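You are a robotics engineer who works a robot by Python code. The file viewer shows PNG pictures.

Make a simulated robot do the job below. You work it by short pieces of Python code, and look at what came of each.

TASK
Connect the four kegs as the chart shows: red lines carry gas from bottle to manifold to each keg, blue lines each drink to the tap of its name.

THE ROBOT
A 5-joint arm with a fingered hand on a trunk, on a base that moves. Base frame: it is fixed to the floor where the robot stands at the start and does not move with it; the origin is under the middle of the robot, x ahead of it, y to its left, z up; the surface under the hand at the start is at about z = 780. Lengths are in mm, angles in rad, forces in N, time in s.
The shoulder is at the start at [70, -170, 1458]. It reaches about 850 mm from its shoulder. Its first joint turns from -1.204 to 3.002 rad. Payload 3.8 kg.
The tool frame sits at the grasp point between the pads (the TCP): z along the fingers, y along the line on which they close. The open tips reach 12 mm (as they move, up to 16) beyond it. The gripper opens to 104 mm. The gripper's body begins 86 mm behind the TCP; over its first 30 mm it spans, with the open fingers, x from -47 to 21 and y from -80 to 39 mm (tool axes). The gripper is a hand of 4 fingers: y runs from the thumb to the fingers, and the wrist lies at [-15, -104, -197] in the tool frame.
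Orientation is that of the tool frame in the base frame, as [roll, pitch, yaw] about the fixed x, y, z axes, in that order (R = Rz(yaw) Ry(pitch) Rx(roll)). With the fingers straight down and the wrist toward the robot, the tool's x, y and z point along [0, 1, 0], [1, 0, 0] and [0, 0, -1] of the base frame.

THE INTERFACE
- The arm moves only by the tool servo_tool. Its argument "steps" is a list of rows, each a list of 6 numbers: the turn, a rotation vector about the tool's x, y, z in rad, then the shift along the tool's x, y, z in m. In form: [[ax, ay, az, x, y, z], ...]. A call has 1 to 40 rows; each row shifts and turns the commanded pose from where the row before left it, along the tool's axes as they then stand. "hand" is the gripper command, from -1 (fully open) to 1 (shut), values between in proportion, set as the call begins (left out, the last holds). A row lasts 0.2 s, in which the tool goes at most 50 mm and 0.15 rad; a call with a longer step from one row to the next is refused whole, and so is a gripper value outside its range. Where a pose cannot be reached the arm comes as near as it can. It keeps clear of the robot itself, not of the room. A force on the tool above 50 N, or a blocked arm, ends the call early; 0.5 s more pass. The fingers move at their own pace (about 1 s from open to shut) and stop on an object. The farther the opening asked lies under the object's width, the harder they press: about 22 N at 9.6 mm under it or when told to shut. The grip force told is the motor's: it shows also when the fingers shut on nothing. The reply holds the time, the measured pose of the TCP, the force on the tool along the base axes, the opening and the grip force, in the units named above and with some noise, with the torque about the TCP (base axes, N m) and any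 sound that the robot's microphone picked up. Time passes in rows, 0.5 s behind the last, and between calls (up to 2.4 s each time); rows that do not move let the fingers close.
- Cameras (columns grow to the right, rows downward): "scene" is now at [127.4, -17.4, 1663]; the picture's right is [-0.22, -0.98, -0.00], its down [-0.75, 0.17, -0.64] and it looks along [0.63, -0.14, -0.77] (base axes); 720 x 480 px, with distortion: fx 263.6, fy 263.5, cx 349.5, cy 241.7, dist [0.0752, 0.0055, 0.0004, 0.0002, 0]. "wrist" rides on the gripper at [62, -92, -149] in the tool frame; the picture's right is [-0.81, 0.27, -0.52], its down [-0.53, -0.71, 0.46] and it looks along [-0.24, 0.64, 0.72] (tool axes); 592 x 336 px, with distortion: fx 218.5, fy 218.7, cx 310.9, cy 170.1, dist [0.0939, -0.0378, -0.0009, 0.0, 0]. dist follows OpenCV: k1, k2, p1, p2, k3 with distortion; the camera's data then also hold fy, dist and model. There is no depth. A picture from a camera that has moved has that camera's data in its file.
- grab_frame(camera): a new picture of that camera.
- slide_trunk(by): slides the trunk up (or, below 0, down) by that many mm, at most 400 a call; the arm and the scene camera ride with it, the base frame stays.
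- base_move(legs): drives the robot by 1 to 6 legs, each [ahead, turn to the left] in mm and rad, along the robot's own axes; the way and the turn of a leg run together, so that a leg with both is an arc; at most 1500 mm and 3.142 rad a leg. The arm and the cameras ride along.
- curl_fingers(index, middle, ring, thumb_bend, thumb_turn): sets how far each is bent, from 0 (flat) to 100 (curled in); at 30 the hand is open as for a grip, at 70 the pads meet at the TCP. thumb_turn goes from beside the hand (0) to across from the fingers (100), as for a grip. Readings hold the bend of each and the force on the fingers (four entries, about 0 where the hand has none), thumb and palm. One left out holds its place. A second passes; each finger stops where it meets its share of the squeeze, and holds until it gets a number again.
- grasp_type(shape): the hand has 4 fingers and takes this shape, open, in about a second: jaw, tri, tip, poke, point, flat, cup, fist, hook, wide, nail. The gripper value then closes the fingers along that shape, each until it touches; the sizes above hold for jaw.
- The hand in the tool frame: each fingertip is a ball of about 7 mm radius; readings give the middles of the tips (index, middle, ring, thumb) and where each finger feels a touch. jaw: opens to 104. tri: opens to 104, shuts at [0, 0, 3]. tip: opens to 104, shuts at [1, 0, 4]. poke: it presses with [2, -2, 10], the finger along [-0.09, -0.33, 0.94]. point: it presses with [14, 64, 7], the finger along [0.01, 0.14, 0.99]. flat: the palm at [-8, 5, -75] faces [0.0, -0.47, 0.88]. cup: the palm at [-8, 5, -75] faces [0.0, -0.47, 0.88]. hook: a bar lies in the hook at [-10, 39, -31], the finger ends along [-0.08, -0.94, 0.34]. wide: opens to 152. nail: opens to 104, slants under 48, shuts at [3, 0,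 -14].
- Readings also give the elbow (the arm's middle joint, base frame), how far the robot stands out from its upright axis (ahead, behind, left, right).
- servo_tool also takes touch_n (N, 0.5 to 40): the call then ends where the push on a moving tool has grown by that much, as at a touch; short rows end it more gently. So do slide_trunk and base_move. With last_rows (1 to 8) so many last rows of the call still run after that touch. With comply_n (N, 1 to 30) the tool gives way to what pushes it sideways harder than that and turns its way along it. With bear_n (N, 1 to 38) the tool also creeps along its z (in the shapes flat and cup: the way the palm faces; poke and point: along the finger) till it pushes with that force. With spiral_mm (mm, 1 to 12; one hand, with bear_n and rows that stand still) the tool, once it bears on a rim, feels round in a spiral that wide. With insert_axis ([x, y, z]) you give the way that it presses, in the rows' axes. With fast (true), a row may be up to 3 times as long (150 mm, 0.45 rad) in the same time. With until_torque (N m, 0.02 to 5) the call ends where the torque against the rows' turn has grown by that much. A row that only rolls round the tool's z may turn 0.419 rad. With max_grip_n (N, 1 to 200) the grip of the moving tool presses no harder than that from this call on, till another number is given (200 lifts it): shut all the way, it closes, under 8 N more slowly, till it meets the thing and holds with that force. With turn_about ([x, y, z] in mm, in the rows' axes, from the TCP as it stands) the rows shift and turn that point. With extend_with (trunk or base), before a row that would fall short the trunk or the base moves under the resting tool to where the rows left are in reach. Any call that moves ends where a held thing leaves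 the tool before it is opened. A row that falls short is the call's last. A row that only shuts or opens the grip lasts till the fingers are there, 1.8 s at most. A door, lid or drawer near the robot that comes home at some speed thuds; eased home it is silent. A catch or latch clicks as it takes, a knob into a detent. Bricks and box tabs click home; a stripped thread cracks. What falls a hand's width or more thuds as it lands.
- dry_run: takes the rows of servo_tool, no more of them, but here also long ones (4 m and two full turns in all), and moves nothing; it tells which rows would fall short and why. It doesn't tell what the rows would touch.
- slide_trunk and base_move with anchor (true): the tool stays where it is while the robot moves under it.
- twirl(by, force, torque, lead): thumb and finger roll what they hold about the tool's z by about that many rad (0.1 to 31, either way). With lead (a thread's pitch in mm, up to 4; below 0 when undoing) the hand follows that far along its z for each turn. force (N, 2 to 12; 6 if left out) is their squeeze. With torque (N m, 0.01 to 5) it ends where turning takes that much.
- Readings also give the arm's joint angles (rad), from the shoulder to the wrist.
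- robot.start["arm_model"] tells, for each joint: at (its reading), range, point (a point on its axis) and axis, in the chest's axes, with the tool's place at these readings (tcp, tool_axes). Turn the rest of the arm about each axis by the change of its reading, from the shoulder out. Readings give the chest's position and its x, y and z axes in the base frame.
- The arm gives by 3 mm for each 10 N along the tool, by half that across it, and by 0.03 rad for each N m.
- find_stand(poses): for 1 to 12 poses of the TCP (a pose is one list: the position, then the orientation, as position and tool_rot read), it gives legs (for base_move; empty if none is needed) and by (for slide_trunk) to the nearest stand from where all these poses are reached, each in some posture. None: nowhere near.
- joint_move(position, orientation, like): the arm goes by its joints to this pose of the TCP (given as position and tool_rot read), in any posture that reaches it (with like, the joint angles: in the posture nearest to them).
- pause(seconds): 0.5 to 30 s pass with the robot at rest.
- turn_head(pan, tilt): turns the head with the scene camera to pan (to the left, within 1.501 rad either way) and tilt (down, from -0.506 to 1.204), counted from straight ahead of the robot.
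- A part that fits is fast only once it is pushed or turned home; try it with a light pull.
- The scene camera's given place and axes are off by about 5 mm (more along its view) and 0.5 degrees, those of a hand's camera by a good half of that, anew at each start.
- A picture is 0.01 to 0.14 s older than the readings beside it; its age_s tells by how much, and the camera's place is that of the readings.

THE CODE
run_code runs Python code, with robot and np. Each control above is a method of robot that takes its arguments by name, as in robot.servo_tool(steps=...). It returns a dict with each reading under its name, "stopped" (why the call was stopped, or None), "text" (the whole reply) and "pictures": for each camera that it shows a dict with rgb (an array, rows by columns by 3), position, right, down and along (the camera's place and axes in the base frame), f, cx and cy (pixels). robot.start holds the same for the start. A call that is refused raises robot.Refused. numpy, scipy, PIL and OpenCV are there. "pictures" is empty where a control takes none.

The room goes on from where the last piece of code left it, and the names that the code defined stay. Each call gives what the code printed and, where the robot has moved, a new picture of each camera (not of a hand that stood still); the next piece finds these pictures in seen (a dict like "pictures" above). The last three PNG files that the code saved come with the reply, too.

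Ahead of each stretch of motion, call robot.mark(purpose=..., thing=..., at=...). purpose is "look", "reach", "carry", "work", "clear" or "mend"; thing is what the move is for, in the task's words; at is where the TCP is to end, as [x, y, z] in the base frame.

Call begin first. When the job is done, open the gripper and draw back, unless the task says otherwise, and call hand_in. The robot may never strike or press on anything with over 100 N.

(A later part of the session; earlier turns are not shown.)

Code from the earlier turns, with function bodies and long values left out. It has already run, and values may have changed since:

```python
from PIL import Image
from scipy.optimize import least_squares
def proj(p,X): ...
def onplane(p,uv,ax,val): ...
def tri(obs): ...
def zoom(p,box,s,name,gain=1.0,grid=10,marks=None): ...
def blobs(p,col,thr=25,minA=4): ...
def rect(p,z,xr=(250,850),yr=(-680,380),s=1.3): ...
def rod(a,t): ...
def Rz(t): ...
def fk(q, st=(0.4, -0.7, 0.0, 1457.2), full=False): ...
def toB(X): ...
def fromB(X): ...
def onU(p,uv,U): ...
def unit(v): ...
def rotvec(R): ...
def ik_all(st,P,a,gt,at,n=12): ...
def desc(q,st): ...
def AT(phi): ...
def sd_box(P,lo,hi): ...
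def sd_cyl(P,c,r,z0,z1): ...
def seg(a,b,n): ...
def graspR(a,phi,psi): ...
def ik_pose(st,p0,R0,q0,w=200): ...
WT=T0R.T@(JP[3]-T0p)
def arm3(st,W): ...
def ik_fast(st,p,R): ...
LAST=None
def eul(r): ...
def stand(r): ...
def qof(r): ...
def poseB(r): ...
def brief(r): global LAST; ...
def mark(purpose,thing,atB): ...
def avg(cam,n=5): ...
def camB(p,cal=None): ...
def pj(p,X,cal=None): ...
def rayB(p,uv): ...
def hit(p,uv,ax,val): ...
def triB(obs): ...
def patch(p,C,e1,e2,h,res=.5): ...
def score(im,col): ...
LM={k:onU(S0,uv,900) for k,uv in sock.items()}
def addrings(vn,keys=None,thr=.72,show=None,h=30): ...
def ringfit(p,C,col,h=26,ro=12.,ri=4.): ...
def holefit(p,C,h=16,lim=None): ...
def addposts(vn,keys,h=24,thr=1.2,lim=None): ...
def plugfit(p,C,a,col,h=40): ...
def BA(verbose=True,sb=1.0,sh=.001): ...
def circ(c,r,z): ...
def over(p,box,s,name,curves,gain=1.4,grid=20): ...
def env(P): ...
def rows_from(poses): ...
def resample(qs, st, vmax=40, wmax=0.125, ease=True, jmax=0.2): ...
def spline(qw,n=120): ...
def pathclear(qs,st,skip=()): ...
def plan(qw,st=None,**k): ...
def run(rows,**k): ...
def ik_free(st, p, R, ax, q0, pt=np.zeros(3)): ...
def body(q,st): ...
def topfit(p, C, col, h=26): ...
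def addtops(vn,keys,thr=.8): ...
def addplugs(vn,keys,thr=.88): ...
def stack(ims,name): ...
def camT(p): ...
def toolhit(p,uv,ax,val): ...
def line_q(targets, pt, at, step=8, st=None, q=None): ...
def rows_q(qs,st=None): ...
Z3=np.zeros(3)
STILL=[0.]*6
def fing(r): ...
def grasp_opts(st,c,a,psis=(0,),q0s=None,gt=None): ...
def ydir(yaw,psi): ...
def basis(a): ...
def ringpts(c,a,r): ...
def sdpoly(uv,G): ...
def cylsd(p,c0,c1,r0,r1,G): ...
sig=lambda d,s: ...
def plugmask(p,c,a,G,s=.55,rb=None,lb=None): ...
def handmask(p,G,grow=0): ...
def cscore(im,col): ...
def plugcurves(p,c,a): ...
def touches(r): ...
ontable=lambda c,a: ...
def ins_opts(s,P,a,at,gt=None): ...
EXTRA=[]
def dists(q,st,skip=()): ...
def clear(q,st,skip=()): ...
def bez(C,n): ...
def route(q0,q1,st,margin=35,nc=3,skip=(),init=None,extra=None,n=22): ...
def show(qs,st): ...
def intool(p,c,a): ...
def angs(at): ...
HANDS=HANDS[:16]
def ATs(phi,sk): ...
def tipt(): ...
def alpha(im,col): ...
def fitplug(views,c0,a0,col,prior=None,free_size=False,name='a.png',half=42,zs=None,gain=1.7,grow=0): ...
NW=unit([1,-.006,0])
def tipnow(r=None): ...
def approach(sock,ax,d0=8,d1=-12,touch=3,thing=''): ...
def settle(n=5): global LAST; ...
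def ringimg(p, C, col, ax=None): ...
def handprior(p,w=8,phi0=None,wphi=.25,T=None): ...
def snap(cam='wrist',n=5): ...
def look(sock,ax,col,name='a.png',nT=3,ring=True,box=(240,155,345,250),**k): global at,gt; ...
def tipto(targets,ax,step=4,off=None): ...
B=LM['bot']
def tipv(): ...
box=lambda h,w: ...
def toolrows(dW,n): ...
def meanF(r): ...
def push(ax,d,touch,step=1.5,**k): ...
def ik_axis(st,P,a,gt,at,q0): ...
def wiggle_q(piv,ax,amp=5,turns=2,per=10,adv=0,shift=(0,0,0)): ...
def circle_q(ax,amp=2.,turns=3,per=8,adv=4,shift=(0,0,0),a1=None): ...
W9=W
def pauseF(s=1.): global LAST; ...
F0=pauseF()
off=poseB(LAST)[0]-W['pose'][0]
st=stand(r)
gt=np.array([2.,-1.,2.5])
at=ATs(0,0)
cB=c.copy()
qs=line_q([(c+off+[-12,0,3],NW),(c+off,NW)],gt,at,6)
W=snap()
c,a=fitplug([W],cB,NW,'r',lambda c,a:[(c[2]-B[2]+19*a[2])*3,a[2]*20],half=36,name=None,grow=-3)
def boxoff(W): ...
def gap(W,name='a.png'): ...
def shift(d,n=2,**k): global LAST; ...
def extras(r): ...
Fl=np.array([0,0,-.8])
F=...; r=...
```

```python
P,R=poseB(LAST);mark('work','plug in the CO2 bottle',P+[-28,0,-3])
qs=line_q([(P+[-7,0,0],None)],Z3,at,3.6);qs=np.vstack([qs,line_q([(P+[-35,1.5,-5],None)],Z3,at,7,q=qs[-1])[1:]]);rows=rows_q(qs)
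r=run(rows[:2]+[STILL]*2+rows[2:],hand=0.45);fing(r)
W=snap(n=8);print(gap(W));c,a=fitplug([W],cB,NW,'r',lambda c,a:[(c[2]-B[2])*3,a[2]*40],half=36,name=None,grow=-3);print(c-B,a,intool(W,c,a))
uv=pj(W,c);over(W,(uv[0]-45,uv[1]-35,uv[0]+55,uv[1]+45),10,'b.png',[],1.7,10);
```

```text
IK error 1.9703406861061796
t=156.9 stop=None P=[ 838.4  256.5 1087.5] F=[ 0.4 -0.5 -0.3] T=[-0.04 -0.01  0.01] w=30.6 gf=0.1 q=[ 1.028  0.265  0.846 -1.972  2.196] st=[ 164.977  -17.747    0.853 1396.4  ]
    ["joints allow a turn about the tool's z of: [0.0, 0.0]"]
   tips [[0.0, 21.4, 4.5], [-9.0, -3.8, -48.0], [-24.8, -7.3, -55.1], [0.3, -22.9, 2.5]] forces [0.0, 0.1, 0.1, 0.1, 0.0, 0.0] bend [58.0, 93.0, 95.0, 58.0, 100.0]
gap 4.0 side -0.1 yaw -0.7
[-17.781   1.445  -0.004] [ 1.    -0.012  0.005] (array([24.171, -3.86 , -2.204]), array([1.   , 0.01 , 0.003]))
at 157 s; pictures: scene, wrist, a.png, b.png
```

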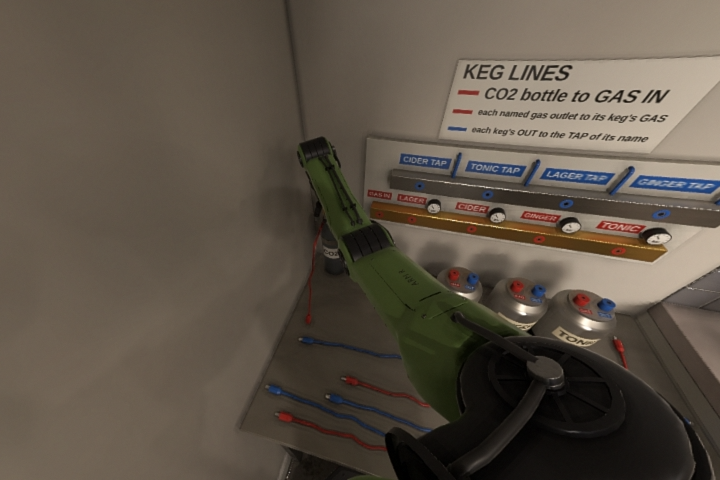

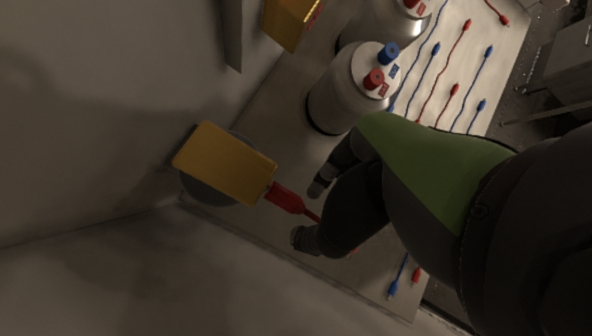

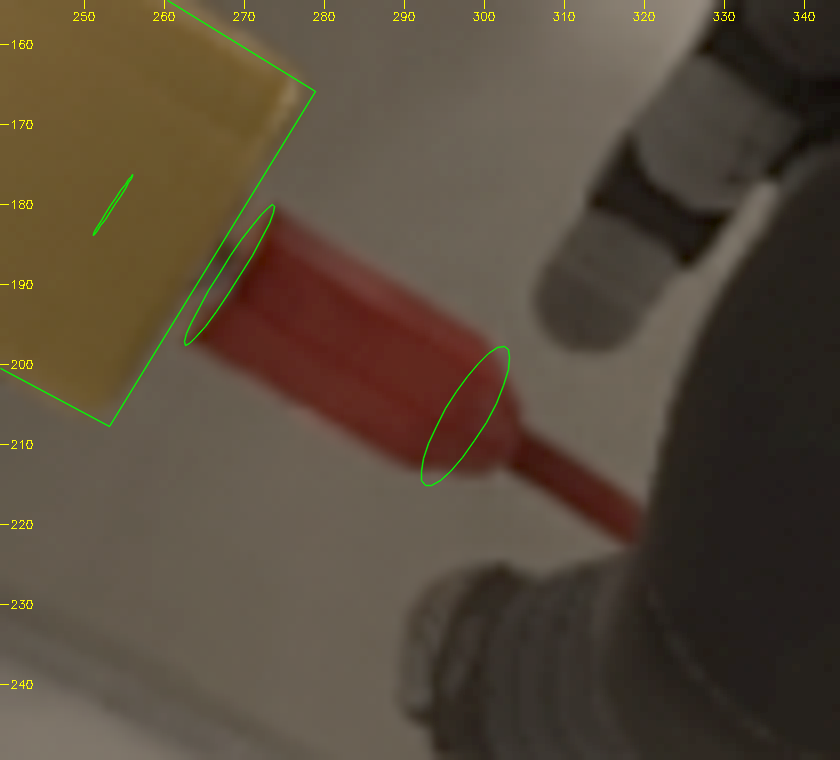

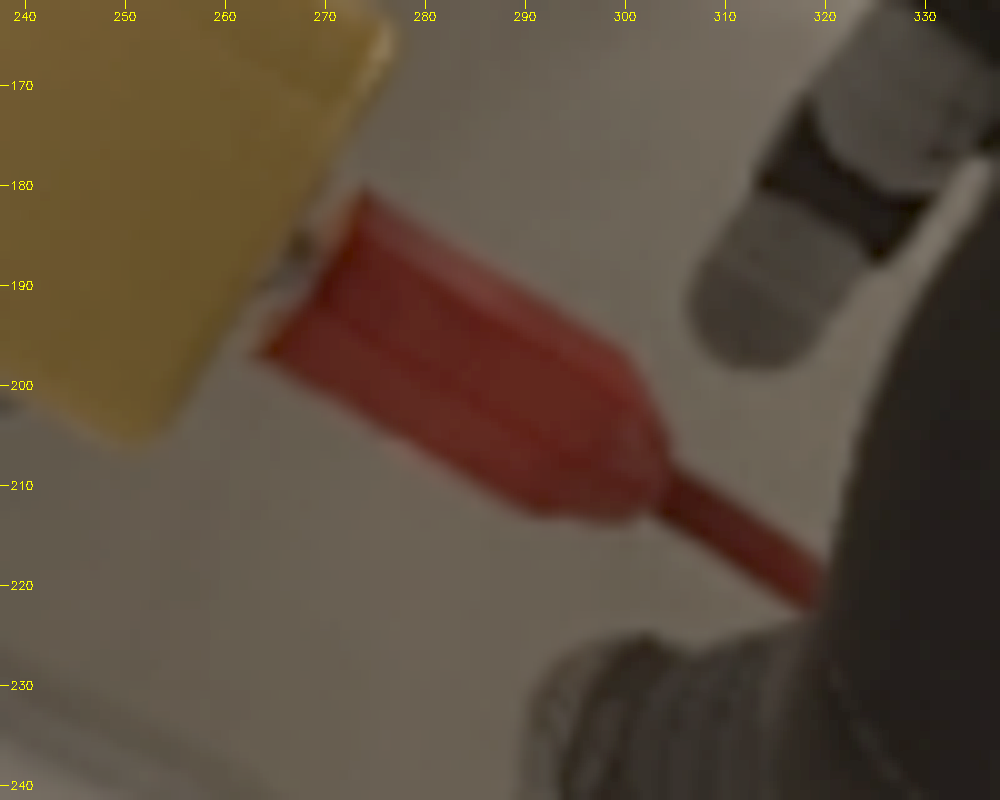

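```python
st=stand(LAST);off=poseB(LAST)[0]-W['pose'][0];cB=c.copy()
gt=np.array([24.5,-1.,1.5]);at=ATs(0,0)
qs=line_q([(c+off,NW)],gt,at,2.5);print(qs[-1])
r=run(rows_q(qs)+[STILL]*8,hand=1);fing(r);print(pauseF(),gap(snap()))
```

```text
[ 1.048  0.265  0.823 -1.981  2.193]
t=159.4 stop=None P=[ 836.4  257.7 1095.4] F=[ 2.6 -0.3  0.7] T=[-0.01 -0.01 -0.04] w=0.0 gf=13.5 q=[ 1.045  0.265  0.829 -1.981  2.194] st=[ 162.077  -18.722    0.853 1394.6  ]
    ['mean force: [-0.91, -0.61, 0.39]', 'touch: [[6.7, 5.1, 5.9], -, -, -]', "joints allow a turn about the tool's z of: [0.0, 0.0]"]
   tips [[2.8, 7.5, 5.0], [-9.4, -4.2, -55.4], [-25.3, -6.7, -63.1], [1.2, -8.0, 2.5]] forces [2.0, 0.1, 0.0, 0.1, 0.2, 0.0] bend [67.0, 99.0, 100.0, 70.0, 100.0]
[-1.655 -1.724  0.78 ] gap 4.3 side 0.2 yaw -1.5
at 161 s; pictures: scene, wrist, a.png
```

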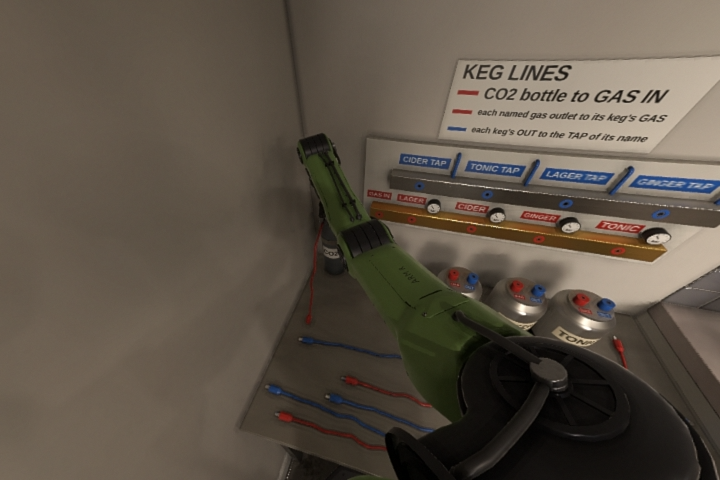

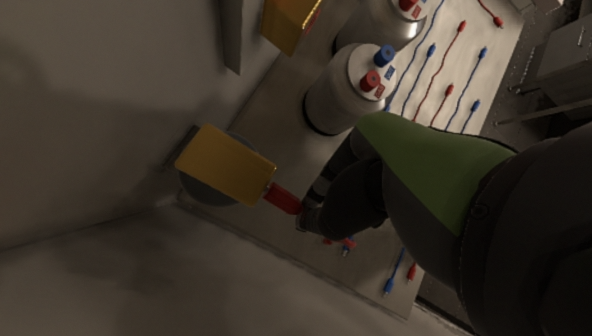

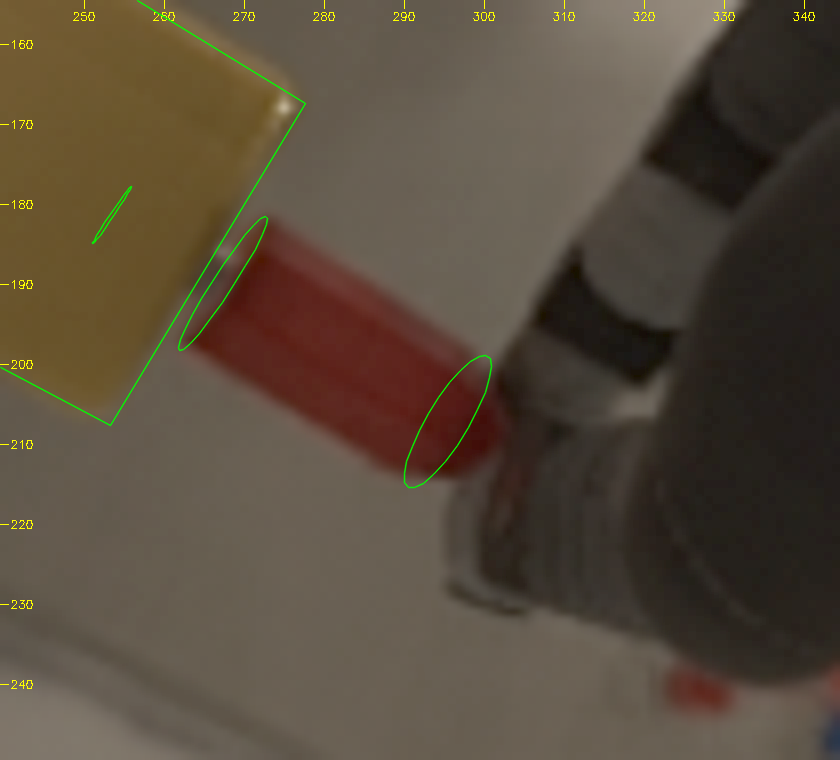

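```python
fing(LAST);print(touches(LAST),LAST['gripper_force']);F=meanF(LAST);Fl=np.array([0,0,-.3])
for i in range(7):
    lat=(F-Fl)*[0,1,1]*.2;r=shift(NW*2.8+lat.clip(-.7,.7),3);F=meanF(r)
    print(i,F.round(1),poseB(r)[0].round(1),gap(snap(n=3)),r['fingertips'][0],r['fingertips'][3],r['finger forces'],touches(r),extras(r))
    if F[0]<-22 or r['stopped'] or np.hypot(F[1],F[2])>6 or extras(r): break
```

```text
tips [[0.8, 7.3, 5.3], [-9.6, -2.8, -59.5], [-25.2, -3.4, -65.3], [-1.5, -8.8, 4.2]] forces [3.9, 0.0, 0.0, 0.0, 1.1, 0.0] bend [67.0, 100.0, 100.0, 70.0, 100.0]
[array([5.5, 3.9, 5.6]), None, None, array([ 5.8, -4.2,  5.2])] 21.8
0 [-4.4 -1.8  0.7] [ 839.   255.2 1093.1] gap 4.2 side 0.2 yaw -1.4 [0.8, 7.3, 5.3] [-1.5, -8.8, 4.2] [5.2, 0.1, 0.1, 0.0, 1.6, 0.0] [array([4.4, 3.8, 6.5]), None, None, array([ 4.1, -4.9,  5.1])] []
1 [-8.9 -2.  -0.3] [ 840.9  257.7 1094.4] gap 4.0 side 0.1 yaw -2.9 [0.8, 7.3, 5.3] [-0.6, -8.0, 3.8] [6.7, 0.0, 0.0, 0.0, 2.6, 0.0] [array([4.1, 3.8, 6.4]), None, None, array([ 3.9, -4.5,  4.8])] []
2 [-12.6  -1.9   0.4] [ 841.5  257.5 1094.3] gap 4.0 side 0.2 yaw -2.4 [0.8, 7.3, 5.3] [-0.6, -8.0, 3.8] [6.9, 0.0, 0.0, 0.0, 4.5, 0.0] [array([2.7, 3.6, 5.9]), None, None, array([ 3.8, -5. ,  5.3])] []
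3 [-11.9  -1.2   0.3] [ 842.4  257.  1095.9] gap 1.5 side -0.2 yaw -2.1 [0.8, 7.3, 5.3] [-0.6, -8.0, 3.8] [7.0, 0.1, 0.1, 0.0, 4.5, 0.0] [array([3. , 3.3, 5.6]), None, None, array([ 2.7, -4.9,  5. ])] ['heard: snap']
at 166 s; pictures: scene, wrist, a.png
```

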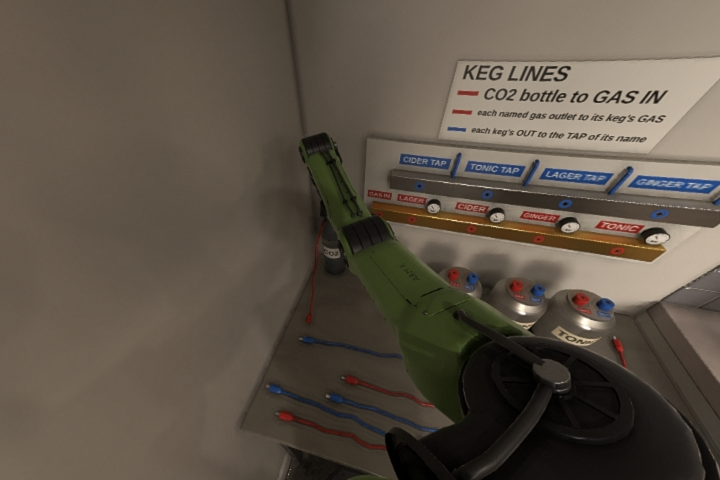

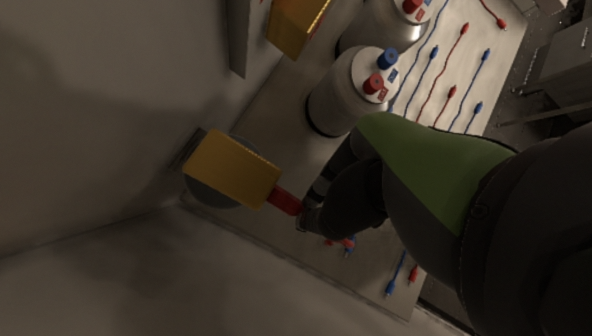

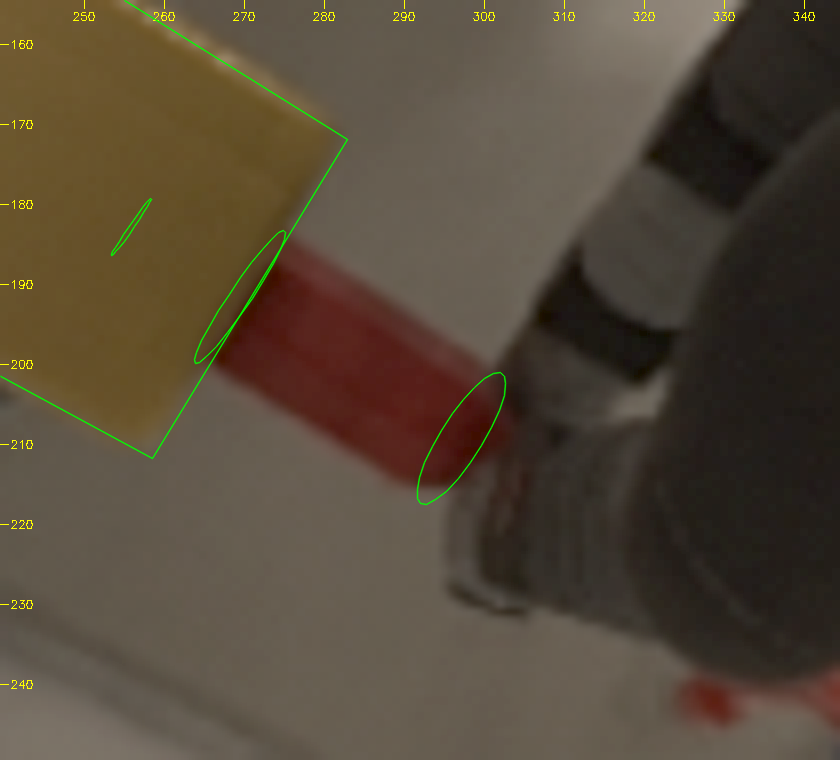

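```python
r=shift(NW*2.5,3);print(meanF(r),gap(snap(n=3),None),extras(r))
r=shift(-NW*9,3);print(meanF(r));W=snap();c,a=fitplug([W],cB+[3,0,0],NW,'r',lambda c,a:[(c[2]-B[2])*3,a[2]*40],half=36,name=None,grow=-3);print(gap(W,'b.png'),intool(W,c,a))
t,aa=tipnow();qs=line_q([(t+NW*18.5+[0,0,-2.5],aa)],tipt(),at,5)
r=run([STILL]*2+rows_q(qs),hand=.45);r=run([STILL]*7,hand=1);fing(r)
r=push(-NW,7,6,step=1.);print(pauseF(.5),gap(snap()))
```

```text
[-14.727  -2.223   1.04 ] gap 1.0 side -0.1 yaw -2.7 []
[-0.734 -1.203  1.53 ]
gap 1.1 side 0.2 yaw -1.2 (array([22.437, -1.416,  4.835]), array([ 1.   ,  0.019, -0.004]))
t=171.0 stop=None P=[ 861.3  255.9 1089.9] F=[-0.  -0.7  1.1] T=[-0.02 -0.03  0.  ] w=28.5 gf=0.1 q=[ 1.121  0.286  0.66  -1.866  2.162] st=[ 165.584  -17.77     0.853 1394.8  ]
    ["joints allow a turn about the tool's z of: [0.0, 0.0]"]
t=174.0 stop=None P=[ 860.9  255.9 1089.6] F=[-1.1  1.7  0.6] T=[ 0.02 -0.01  0.  ] w=10.3 gf=22.1 q=[ 1.117  0.286  0.663 -1.869  2.162] st=[ 165.719  -17.249    0.853 1394.7  ]
    ['mean force: [0.21, 0.79, -0.01]', 'touch: [[1.2, 5.8, 2.5], -, -, [0.7, -9.5, -0.2]]', "joints allow a turn about the tool's z of: [0.0, 0.0]"]
   tips [[1.4, 9.8, 4.3], [-8.0, -3.0, -57.8], [-26.6, -4.6, -65.1], [0.0, -14.8, 3.0]] forces [20.8, 0.0, 0.0, 0.1, 19.3, 0.0] bend [68.0, 100.0, 100.0, 64.0, 100.0]
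t=175.9 stop=stopped in row 6: the force on the tool changed by as much as was asked; the commanded pose now lies on the row's line, as far along as the tool got P=[ 860.8  256.2 1090.2] F=[ 3.6  1.9 -0.4] T=[-0.03 -0.    0.01] w=10.4 gf=22.0 q=[ 1.103  0.284  0.698 -1.885  2.168] st=[ 166.289  -16.975    0.853 1395.3  ]
    ['touch: [[1.2, 5.4, 2.2], -, -, [1.2, -9.8, 0.2]]', "joints allow a turn about the tool's z of: [0.0, 0.0]", "stopped in row 6: the force on the tool changed by as much as was asked; the commanded pose now lies on the row's line, as far along as the tool got"]
   went [-0.1  0.2  0.6] [ 1.083  0.28   0.735 -1.909  2.172]
   tips [[1.4, 9.8, 4.3], [-8.0, -3.0, -57.8], [-26.6, -4.6, -65.1], [1.1, -14.3, 2.7]] forces [21.1, 0.0, 0.0, 0.0, 19.5, 0.0] bend [68.0, 100.0, 100.0, 64.0, 100.0]
[4.059 2.081 0.29 ] gap 4.0 side -0.8 yaw 0.9
at 176 s; pictures: scene, wrist, b.png, a.png
```

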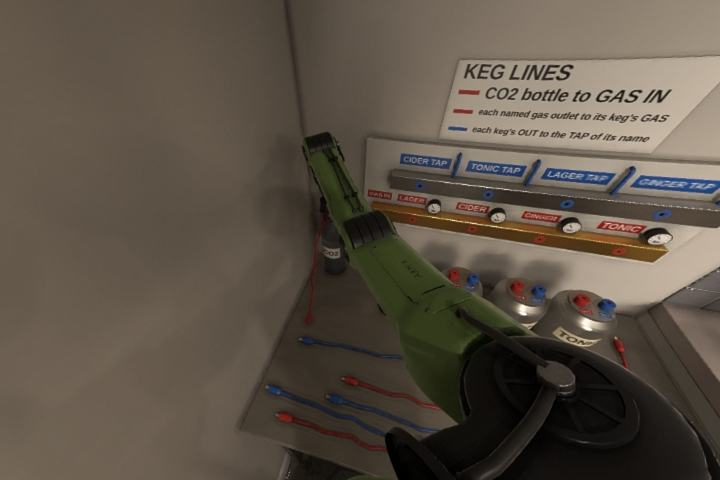

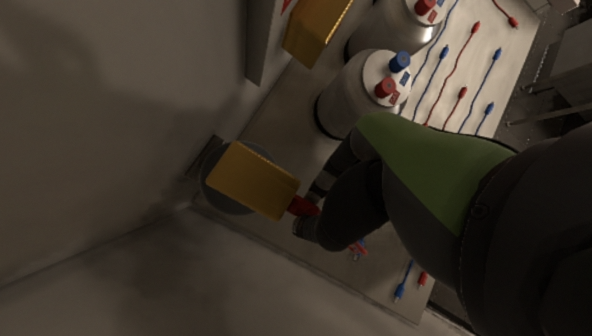

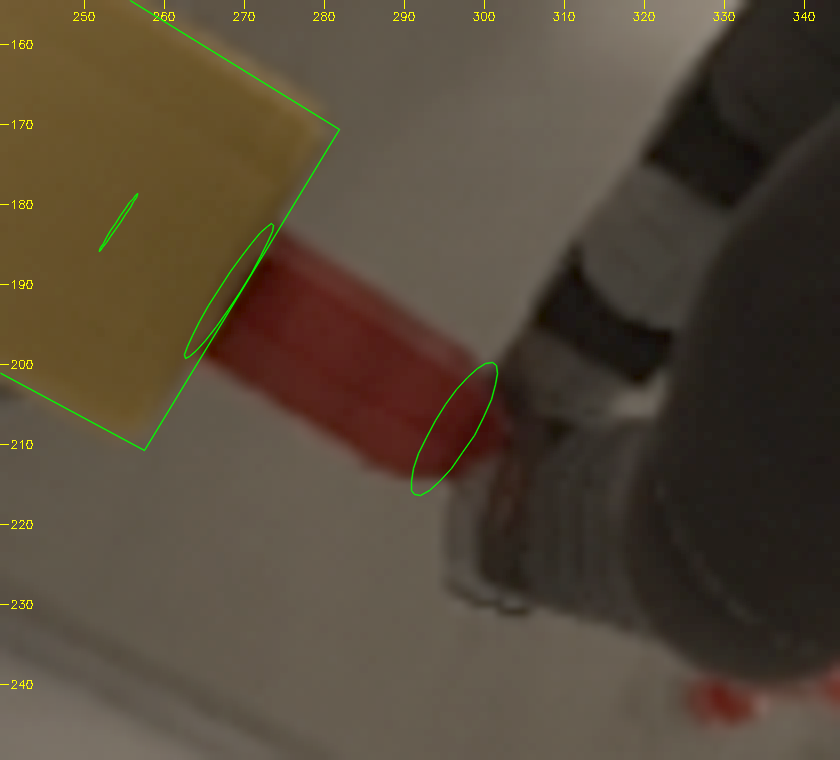

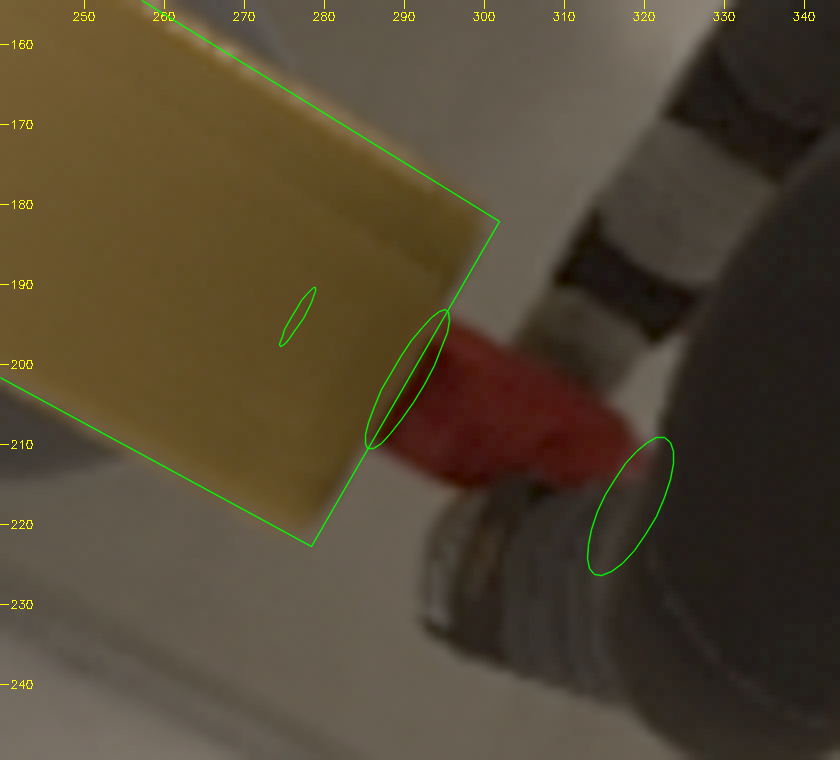

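```python
S=snap('scene',8);W=snap(n=8)
i1=zoom(S,(285,215,345,345),6,None,1.5,10);i2=zoom(W9,(330,220,400,290),780/70,None,1.6,10)
Image.fromarray(np.hstack([i1,i2[:780]])).save('a.png')
print(triB([(S,(309,319)),(W9,(371,256))]))
```

```text
(array([642.532, 260.872, 853.842]), [[-1.2, -0.1], [0.2, -0.7]])
at 176 s; pictures: a.png
```

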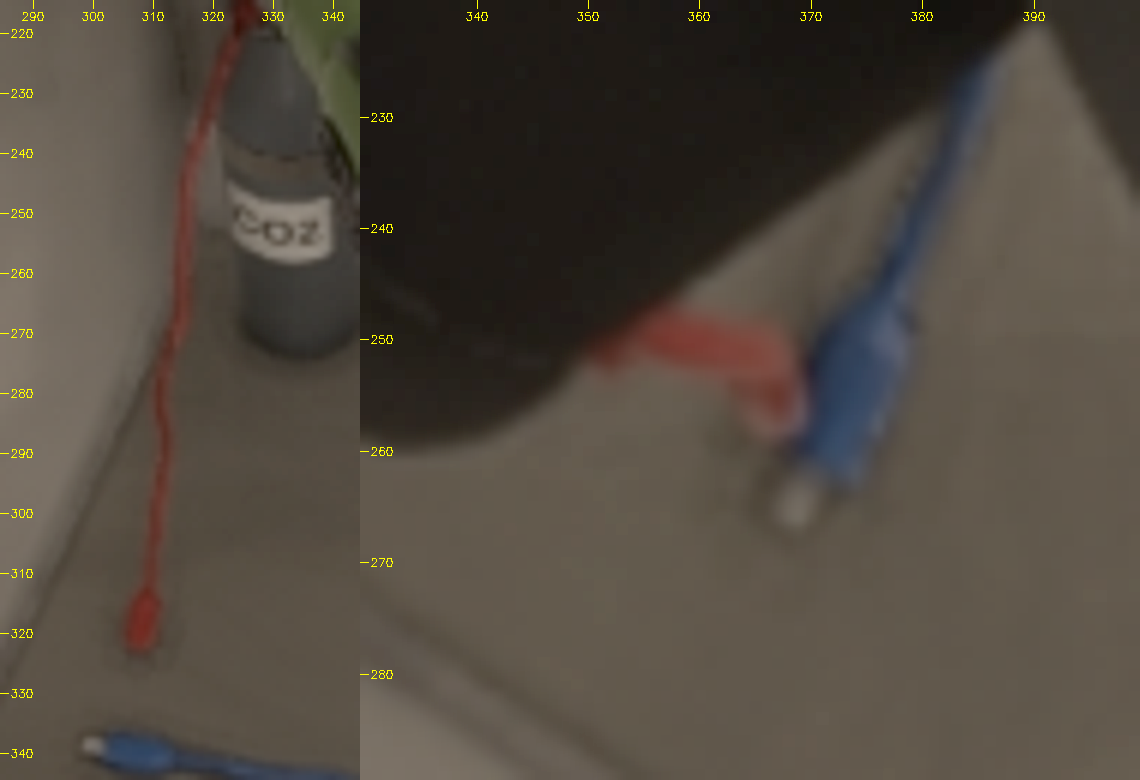

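```python
pts=[(324,220),(320,232),(316.5,243),(315,256),(314,270),(311.5,281),(312,290),(310.5,303),(309.3,312),(308,322)]
for V in(258,268): print(V,[hit(S,uv,1,V).round().astype(int).tolist() for uv in pts])
for uv in[(367,258),(360,251),(352,251)]: print(triB([(S,(308.5,318)),(W9,uv)]))
def hang_opts(st,c,a,phi,gt,q0s=None):
    out=[]
    for q0 in q0s or([.1,.1,1.5,-.3,1.5],[.2,.4,1.2,-.6,1.8],[-.3,.2,1.8,0,1.2],[.3,.1,1.2,-.3,-1.5]):
        q,e=ik_axis(st,np.array(c,float),unit(a),gt,AT(phi),np.array(q0))
        if e<.3 and not any(np.abs(q-o).max()<.02 for o in out): out.append(q)
    return out
st=stand(LAST);c0=np.array([680,266,832.]);a0=unit([-.25,0,-1])
for phi in(15,25):
    for q in hang_opts(st,c0,a0,phi,np.array([3,-1,1.5])): print(phi,desc(q,st),clear(q,st))
for al,z in[(.853,1395),(.853,1470),(.6,1395),(.6,1460),(.45,1420)]:
  s=(st[0],st[1],al,z)
  for phi in(15,22):
    for d in(35,0):
      for q in ins_opts(s,LM['gasin']-[14+d,0,0],NW,AT(phi),np.array([3,-1,1.5])): print(al,z,phi,d,desc(q,s),clear(q,s))
```

```text
258 [[845, 258, 1089], [804, 258, 1077], [770, 258, 1065], [748, 258, 1032], [728, 258, 992], [701, 258, 973], [695, 258, 936], [672, 258, 900], [654, 258, 876], [635, 258, 850]]
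268 [[871, 268, 1065], [828, 268, 1053], [792, 268, 1040], [770, 268, 1006], [749, 268, 963], [721, 268, 944], [714, 268, 905], [690, 268, 868], [671, 268, 843], [651, 268, 815]]
(array([646.301, 267.406, 851.006]), [[-2.1, -0.2], [0.4, -1.2]])
(array([656.3  , 266.484, 832.361]), [[-0.1, -0.0], [0.0, -0.0]])
(array([663.913, 274.842, 815.643]), [[-1.1, -0.1], [0.2, -0.7]])
15 q[-0.01  0.    1.27 -0.06 -1.22] y[-0.13  0.99  0.03] z[ 0.87  0.13 -0.48] wr[530. 139. 940.] el[ 358.  -58. 1056.] cam[533. 154. 850.] (37, 'lwall', 19)
25 q[ 0.01  0.01  1.35 -0.31 -1.09] y[-0.07  1.    0.02] z[ 0.77  0.06 -0.63] wr[544. 151. 969.] el[ 365.  -53. 1056.] cam[533. 164. 879.] (35, 'lwall', 19)
0.853 1395 15 35 q[-0.96  2.12  1.56  0.19 -1.47] y[-0.   -0.4  -0.92] z[ 0.26  0.89 -0.38] wr[ 802.  -29. 1252.] el[ 665. -144. 1473.] cam[ 889.  -10. 1230.] (10, 'tapbar', 23)
0.853 1395 15 0 q[ 0.76  0.52  1.19 -1.98  2.19] y[-0.01 -0.94 -0.34] z[ 0.26  0.33 -0.91] wr[ 838.  135. 1294.] el[ 616.  -18. 1203.] cam[ 925.  132. 1265.] (9, 'gasbar', 18)
0.853 1395 22 0 q[ 0.68  0.53  1.32 -1.94  2.3 ] y[-0.01 -0.93 -0.38] z[ 0.38  0.35 -0.86] wr[ 816.  132. 1286.] el[ 605.  -32. 1186.] cam[ 905.  126. 1267.] (13, 'gasbar', 18)
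0.853 1470 15 35 q[ 0.59  0.47  1.25 -1.9   2.28] y[-0.01 -0.95 -0.33] z[ 0.26  0.31 -0.91] wr[ 803.  139. 1294.] el[ 583.  -32. 1235.] cam[ 890.  136. 1264.] (44, 'gasbar', 18)
0.853 1470 15 0 q[ 0.69  0.49  1.06 -1.78  2.24] y[-0.01 -0.94 -0.35] z[ 0.26  0.33 -0.91] wr[ 838.  135. 1294.] el[ 601.  -19. 1258.] cam[ 925.  132. 1265.] (9, 'gasbar', 18)
0.853 1470 22 35 q[ 0.5   0.48  1.37 -1.85  2.39] y[-0.01 -0.93 -0.37] z[ 0.38  0.35 -0.86] wr[ 781.  132. 1286.] el[ 571.  -49. 1221.] cam[ 870.  126. 1267.] (48, 'gasbar', 18)
0.853 1470 22 0 q[ 0.6   0.49  1.19 -1.74  2.35] y[-0.01 -0.92 -0.39] z[ 0.38  0.35 -0.86] wr[ 816.  130. 1286.] el[ 588.  -36. 1240.] cam[ 905.  124. 1267.] (13, 'gasbar', 18)
0.6 1395 15 35 q[ 0.78  0.24  1.3  -1.94  2.17] y[-0.01 -0.84 -0.55] z[ 0.26  0.52 -0.81] wr[ 803.   87. 1296.] el[ 574.  -39. 1182.] cam[ 890.   91. 1267.] (31, 'tapbar', 23)
0.6 1395 15 0 q[ 0.89  0.25  1.08 -1.83  2.14] y[-0.01 -0.84 -0.55] z[ 0.26  0.53 -0.81] wr[ 838.   86. 1296.] el[ 593.  -33. 1210.] cam[ 925.   90. 1267.] (9, 'gasbar', 18)
0.6 1395 22 35 q[ 0.7   0.24  1.42 -1.88  2.28] y[-0.   -0.81 -0.59] z[ 0.38  0.55 -0.75] wr[ 780.   81. 1287.] el[ 559.  -49. 1163.] cam[ 870.   80. 1267.] (45, 'tapbar', 23)
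0.6 1395 22 0 q[ 0.8   0.25  1.22 -1.78  2.25] y[-0.   -0.81 -0.59] z[ 0.38  0.54 -0.75] wr[ 815.   82. 1287.] el[ 579.  -43. 1187.] cam[ 905.   80. 1267.] (13, 'gasbar', 18)
0.6 1460 15 35 q[ 0.71  0.22  1.19 -1.77  2.19] y[-0.01 -0.84 -0.55] z[ 0.26  0.53 -0.81] wr[ 803.   87. 1296.] el[ 559.  -45. 1229.] cam[ 890.   91. 1267.] (31, 'tapbar', 23)
0.6 1460 15 0 q[ 0.83  0.24  0.96 -1.65  2.16] y[-0.01 -0.84 -0.55] z[ 0.26  0.53 -0.81] wr[ 838.   86. 1296.] el[ 582.  -35. 1259.] cam[ 925.   90. 1267.] (9, 'gasbar', 18)
0.6 1460 22 35 q[ 0.63  0.22  1.32 -1.71  2.3 ] y[-0.  -0.8 -0.6] z[ 0.38  0.55 -0.74] wr[ 780.   80. 1287.] el[ 542.  -56. 1209.] cam[ 870.   79. 1267.] (45, 'tapbar', 23)
0.6 1460 22 0 q[ 0.73  0.24  1.11 -1.61  2.27] y[-0.   -0.81 -0.59] z[ 0.38  0.55 -0.75] wr[ 815.   81. 1287.] el[ 566.  -46. 1235.] cam[ 905.   80. 1267.] (13, 'gasbar', 18)
0.45 1420 15 35 q[ 0.81  0.08  1.17 -1.77  2.14] y[-0.   -0.77 -0.64] z[ 0.26  0.62 -0.74] wr[ 803.   62. 1293.] el[ 553.  -47. 1208.] cam[ 890.   69. 1264.] (29, 'tapbar', 23)
0.45 1420 15 0 q[ 0.93  0.09  0.92 -1.65  2.12] y[-0.   -0.77 -0.63] z[ 0.26  0.61 -0.75] wr[ 838.   64. 1293.] el[ 577.  -42. 1243.] cam[ 925.   70. 1265.] (9, 'gasbar', 18)
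0.45 1420 22 35 q[ 0.72  0.07  1.3  -1.71  2.24] y[-0.   -0.73 -0.69] z[ 0.38  0.64 -0.67] wr[ 780.   56. 1283.] el[ 536.  -54. 1186.] cam[ 870.   57. 1263.] (42, 'tapbar', 23)
0.45 1420 22 0 q[ 0.84  0.09  1.08 -1.61  2.22] y[-0.   -0.73 -0.68] z[ 0.38  0.63 -0.68] wr[ 815.   58. 1283.] el[ 560.  -49. 1215.] cam[ 905.   59. 1263.] (13, 'gasbar', 18)
at 176 s; pictures: none, as the robot has not moved
```

```python
def frameR(a,at,theta,ref):
    # tool rotation with tool vector at along a, rolled so that the wrist lies toward angle theta about a (0 = ref)
    a=unit(a);w=unit(WT-at*(WT@at));e=rod(a,theta)@unit(ref-a*(ref@a))
    return np.array([a,e,np.cross(a,e)]).T@np.array([at,w,np.cross(at,w)])
def scan_axis(st,P,a,gt,at,ref=np.array([0,0,1.]),n=72):
    out=[];prev={}
    for th in np.linspace(-np.pi,np.pi,n+1):
        R=frameR(a,at,th,ref);cur={}
        for q,off in ik_fast(st,P-R@gt,R):
            b=int(q[1]>np.pi/2);cur[b]=off
            if (b in prev and prev[b]*off<=0) or abs(off)<1.5:
                q2,e=ik_axis(st,P,unit(a),gt,at,q)
                if e<.3 and not any(np.abs(q2-o).max()<.02 for o in out): out.append(q2)
        prev=cur
    return out
g0=np.array([3,-1,1.5])
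for al in(.3,.55,.853,1.1):
  for z in(1120,1200,1300,1395):
    s=(st[0],st[1],al,z)
    for q in scan_axis(s,LM['gasin']-[14,0,0],NW,g0,AT(25)):
        if q[4]<1: print(al,z,desc(q,s),clear(q,s))
```

```text
0.55 1120 q[ 0.7   0.17  0.97  1.02 -1.77] y[0.01 0.93 0.37] z[ 0.42 -0.34  0.84] wr[806.  70. 884.] el[548. -51. 883.] cam[896.  77. 899.] (-57, 'kegL', 25)
0.55 1200 q[ 0.8   0.14  0.5   1.41 -1.78] y[0.01 0.92 0.4 ] z[ 0.42 -0.36  0.83] wr[806.  76. 883.] el[562. -29. 987.] cam[896.  83. 898.] (-51, 'kegL', 25)
0.853 1300 q[-0.65  1.88  1.61  0.17 -1.46] y[-0.   -0.06 -1.  ] z[ 0.43  0.9  -0.05] wr[ 805.  -64. 1196.] el[ 640. -224. 1363.] cam[ 896.  -54. 1183.] (3, 'tapbar', 23)
0.853 1300 q[ 0.25  0.66  0.9   1.09 -1.86] y[ 0.01  0.96 -0.27] z[0.42 0.24 0.87] wr[805. -43. 944.] el[ 558. -141. 1047.] cam[896. -29. 952.] (-59, 'kegL', 26)
0.853 1395 q[-1.01  2.2   1.53  0.05 -1.3 ] y[-0.   -0.42 -0.91] z[ 0.43  0.82 -0.38] wr[ 806.  -10. 1249.] el[ 669. -116. 1476.] cam[ 896.   -5. 1233.] (5, 'tapbar', 23)
at 176 s; pictures: none, as the robot has not moved
```

```python
HANDS=HANDS[:16]+[((0,24,3),9),((0,-26,3),11)];HP=np.array([h[0] for h in HANDS],float);HR=np.array([h[1] for h in HANDS]+[44,44],float)
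def curve(P,n=40):
    from scipy.interpolate import CubicSpline
    P=np.array(P,float);s=np.r_[0,np.cumsum(np.linalg.norm(np.diff(P,axis=0),axis=1))];return CubicSpline(s,P)(np.linspace(0,s[-1],n))
hose=curve([(880,258,1091),(845,258,1089),(804,259,1076),(773,260,1060),(735,262,985),(700,264,915),(668,266,852),(645,267,812)])
EXTRA[:]=[(hose,8)]
c0=np.array([657,266,832.]);a0=unit([-.5,0,-.87]);g0=np.array([3,-1,1.5]);st=stand(LAST)
qg=hang_opts(st,c0,a0,28,g0,[[.05,0,1.3,-.6,-.9]])[0];print(desc(qg,st));Rg=fk(qg,st)[1]
qp=hang_opts(st,c0-Rg[:,2]*62,a0,28,g0,[qg])[0];print(desc(qp,st),clear(qp,st))
P,R=poseB(LAST);qs0=line_q([(P+[2,0,0],None),(P+[-4,-12,30],None)],Z3,at,10);print(qs0[-1],clear(qs0[-1],st))
qd=np.vstack([qs0[1:-1],route(qs0[-1],qp,st,margin=30)]);qs=resample(qd,st);show(qs,st);print([clear(q,st) for q in qs])
```

```text
q[ 0.07 -0.    1.45 -0.72 -0.85] y[ 0.07  1.   -0.04] z[ 0.53 -0.08 -0.85] wr[ 559.  177. 1014.] el[ 374.  -35. 1059.] cam[521. 189. 932.]
q[-0.   -0.06  1.71 -0.89 -0.91] y[ 0.03  1.   -0.02] z[ 0.53 -0.03 -0.85] wr[ 530.  174. 1064.] el[ 343.  -40. 1056.] cam[491. 186. 982.] (27, 'lwall', 18)
IK error 3.917245093083621
[ 1.108  0.302  0.787 -1.987  2.149] (15, 'bottle', 25)
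29 rows (7, 'x0', 25, 0) [[863, 258, 1092], [869, 242, 1133], [880, 236, 1152], [879, 238, 1161], [871, 244, 1163], [858, 251, 1159], [841, 259, 1152], [822, 267, 1141], [799, 274, 1127], [774, 278, 1111], [747, 279, 1091], [718, 277, 1065], [689, 268, 1022], [662, 262, 955], [632, 269, 896]]
[(7, 'x0', 25), (12, 'x0', 25), (13, 'bottle', 25), (21, 'bottle', 25), (28, 'bottle', 25), (32, 'bottle', 25), (34, 'bottle', 25), (34, 'bottle', 25), (34, 'bottle', 25), (33, 'bottle', 25), (31, 'bottle', 25), (30, 'bottle', 25), (29, 'bottle', 25), (30, 'lwall', 23), (29, 'lwall', 23), (29, 'x0', 25), (29, 'x0', 25), (29, 'x0', 25), (29, 'x0', 25), (29, 'x0', 25), (29, 'x0', 25), (28, 'lwall', 18), (28, 'lwall', 18), (29, 'lwall', 18), (29, 'x0', 20), (32, 'x0', 20), (34, 'x0', 25), (34, 'lwall', 18), (29, 'lwall', 18), (27, 'lwall', 18)]
at 176 s; pictures: none, as the robot has not moved
```

```python
qs=resample(qd,st,vmax=42,wmax=.14);rows=rows_q(qs)
mark('clear','plug in the CO2 bottle',fk(qs[3],st)[0])
r=run([[0,0,0,.002,0,0],STILL]+rows[:3],hand=.2)
mark('reach','free end of the CO2 line',fk(qs[-1],st)[0])
r=run(rows[3:])
r=robot.grasp_type(shape='tri') if False else r
W=snap();S=snap('scene')
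i1=over(W,(200,120,360,290),4.5,None,plugcurves(W,c0,a0),1.6,20);i2=over(S,(280,200,360,370),4.5,None,plugcurves(S,c0,a0),1.5,20);Image.fromarray(np.hstack([i1,i2])).save('a.png')
```

```text
t=178.4 stop=None P=[ 874.8  236.4 1145.4] F=[ 0.4 -0.   0.3] T=[-0.04  0.05  0.  ] w=41.1 gf=0.0 q=[ 1.065  0.344  0.944 -1.97   1.911] st=[ 164.392  -17.116    0.853 1394.7  ]
    ["joints allow a turn about the tool's z of: [0.175, -0.349]"]
t=183.5 stop=None P=[625.1 270.3 887.2] F=[0.1 1.2 0. ] T=[ 0.02 -0.03  0.02] w=41.1 gf=0.1 q=[ 0.    -0.059  1.705 -0.901 -0.904] st=[ 164.405  -17.215    0.853 1394.7  ]
    ["joints allow a turn about the tool's z of: [0.0, 0.0]"]
at 183 s; pictures: scene, wrist, a.png
```

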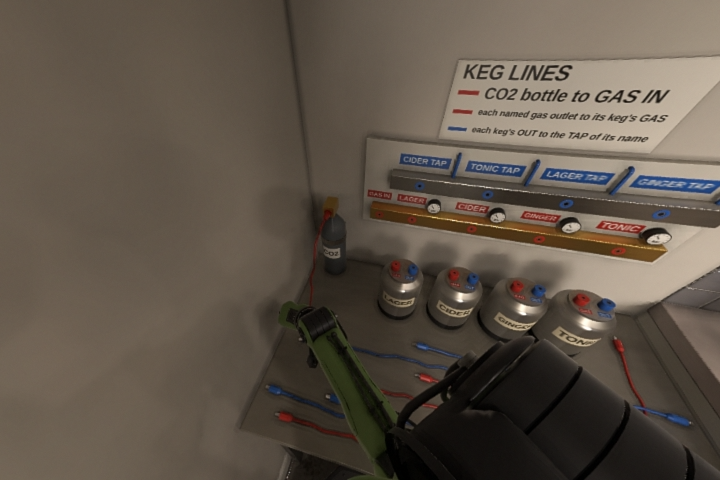

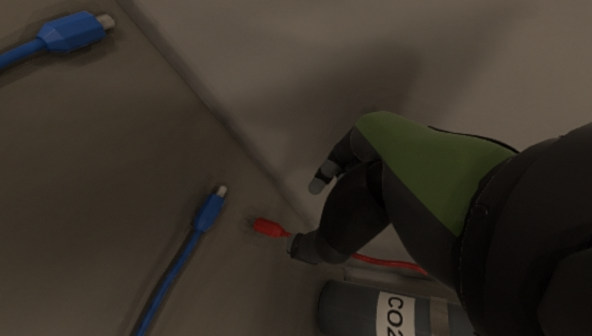

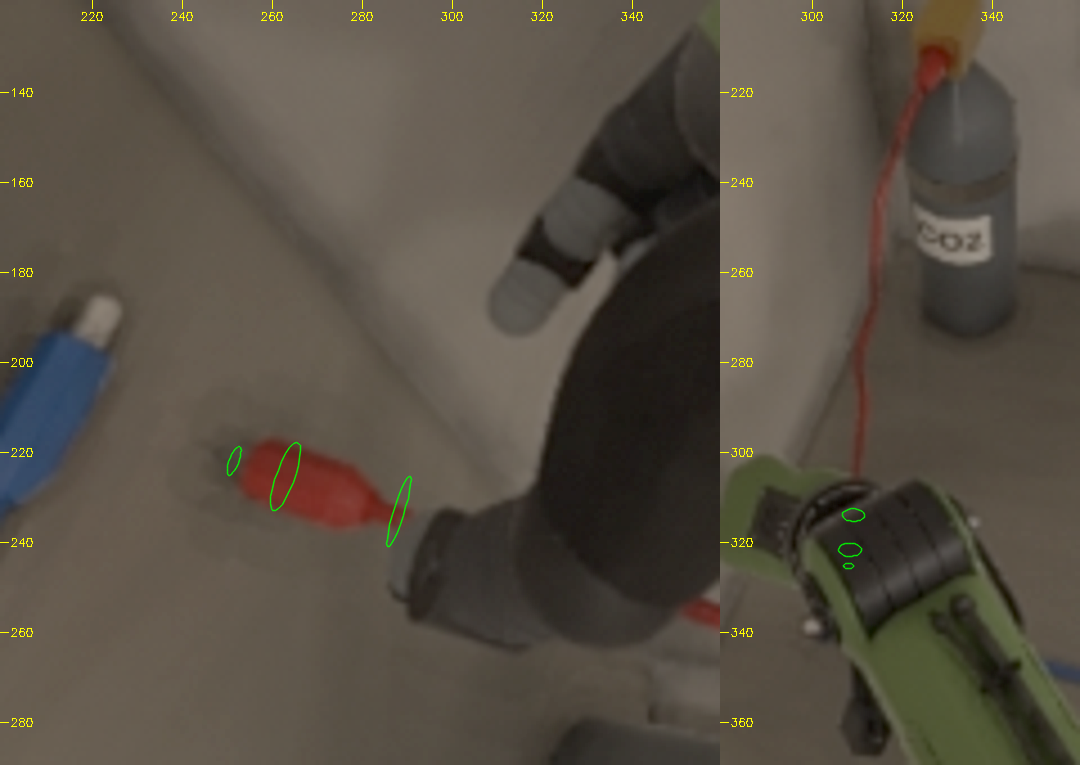

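```python
print(triB([(S,(308.4,318.3)),(W,(267.5,227))]))
c1=triB([(S,(308.4,318.3)),(W,(267.5,227))])[0]
pr=lambda c,a:np.r_[(pj(S,c)-[308.4,318.3])*3,(pj(S,c-a*18)-[309.2,312.5])*1.5]
c,a=fitplug([W],c1,unit([-.2,0,-1]),'r',pr,zs=9,half=36,grow=-3);print(c,a,fitplug.cost,pj(S,c),pj(S,c-a*18),'tip',c+a*27)
for uv_w,uv_s in[((360,257),None),((400,265),None),((420,270),None)]: print(hit(W,uv_w,1,c[1]-5).round())
```

```text
(array([664.302, 271.634, 812.846]), [[0.0, -0.0], [0.0, -0.0]])
[666.369 272.559 811.126] [-0.342  0.121 -0.932] 3.9120492030524328 [308.449 317.933] [309.213 313.788] tip [657.13  275.829 785.967]
[709. 268. 907.]
[715. 268. 943.]
[721. 268. 959.]
at 183 s; pictures: a.png
```

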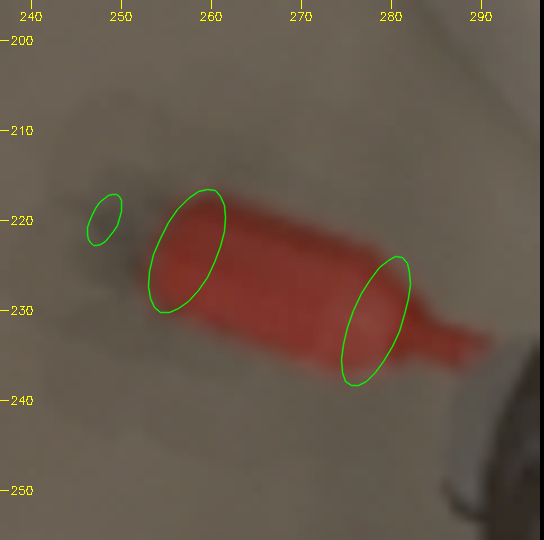

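```python
c0=c.copy();a0=unit([-.38,.08,-.92]);g0=np.array([5.,-1,2.]);st=stand(LAST);EXTRA[:]=[]
qg=hang_opts(st,c0,a0,28,g0,[qof(LAST)])[0];print(desc(qg,st),clear(qg,st));Rg=fk(qg,st)[1]
gt=g0;at=AT(28)
qs=resample(line_q([(c0-Rg[:,2]*62+[0,-26,0],a0)],gt,at),st,vmax=15);mark('reach','free end of the CO2 line',fk(qg,st)[0])
r=run(rows_q(qs));P,R=poseB(r);print('finger backs at V',(P+R@[0,74,-30])[1])
if (P+R@[0,74,-30])[1]<330:
    r=robot.grasp_type(shape='tri');LAST=r
    qs=resample(line_q([(c0-Rg[:,2]*50+[0,-16,0],a0),(c0-Rg[:,2]*32,a0)],gt,at),st,vmax=10)
    r=run([STILL]+rows_q(qs),hand=.2);W2_=snap()
    c,a=fitplug([W,W2_],c0,a0,'r',pr,half=36,grow=-3);print(c,a,fitplug.cost,intool(W2_,c,a))
```

```text
q[ 0.06  0.    1.31 -0.41 -0.88] y[0.05 1.   0.07] z[ 0.64  0.02 -0.77] wr[550. 164. 971.] el[ 371.  -40. 1057.] cam[522. 184. 885.] (21, 'table', 26)
t=184.6 stop=None P=[629.8 245.8 864.6] F=[ 0.5 -0.2 -1.2] T=[0.02 0.01 0.01] w=41.1 gf=0.0 q=[-0.117 -0.024  1.66  -0.578 -0.913] st=[ 164.231  -17.439    0.853 1394.7  ]
    ["joints allow a turn about the tool's z of: [0.0, 0.0]"]
finger backs at V 318.48570577958395
t=188.6 stop=None P=[647.4 272.6 841.4] F=[-0.2 -0.   0.5] T=[-0.04  0.01  0.  ] w=40.6 gf=0.1 q=[-0.009 -0.03   1.463 -0.489 -0.915] st=[ 164.318  -17.327    0.853 1394.7  ]
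    ["joints allow a turn about the tool's z of: [0.0, 0.0]"]
[670.124 274.269 806.766] [-0.242  0.16  -0.957] 11.491487588978563 (array([ 3.262,  0.169, 38.184]), array([0.804, 0.079, 0.589]))
at 189 s; pictures: scene, wrist, a.png
```

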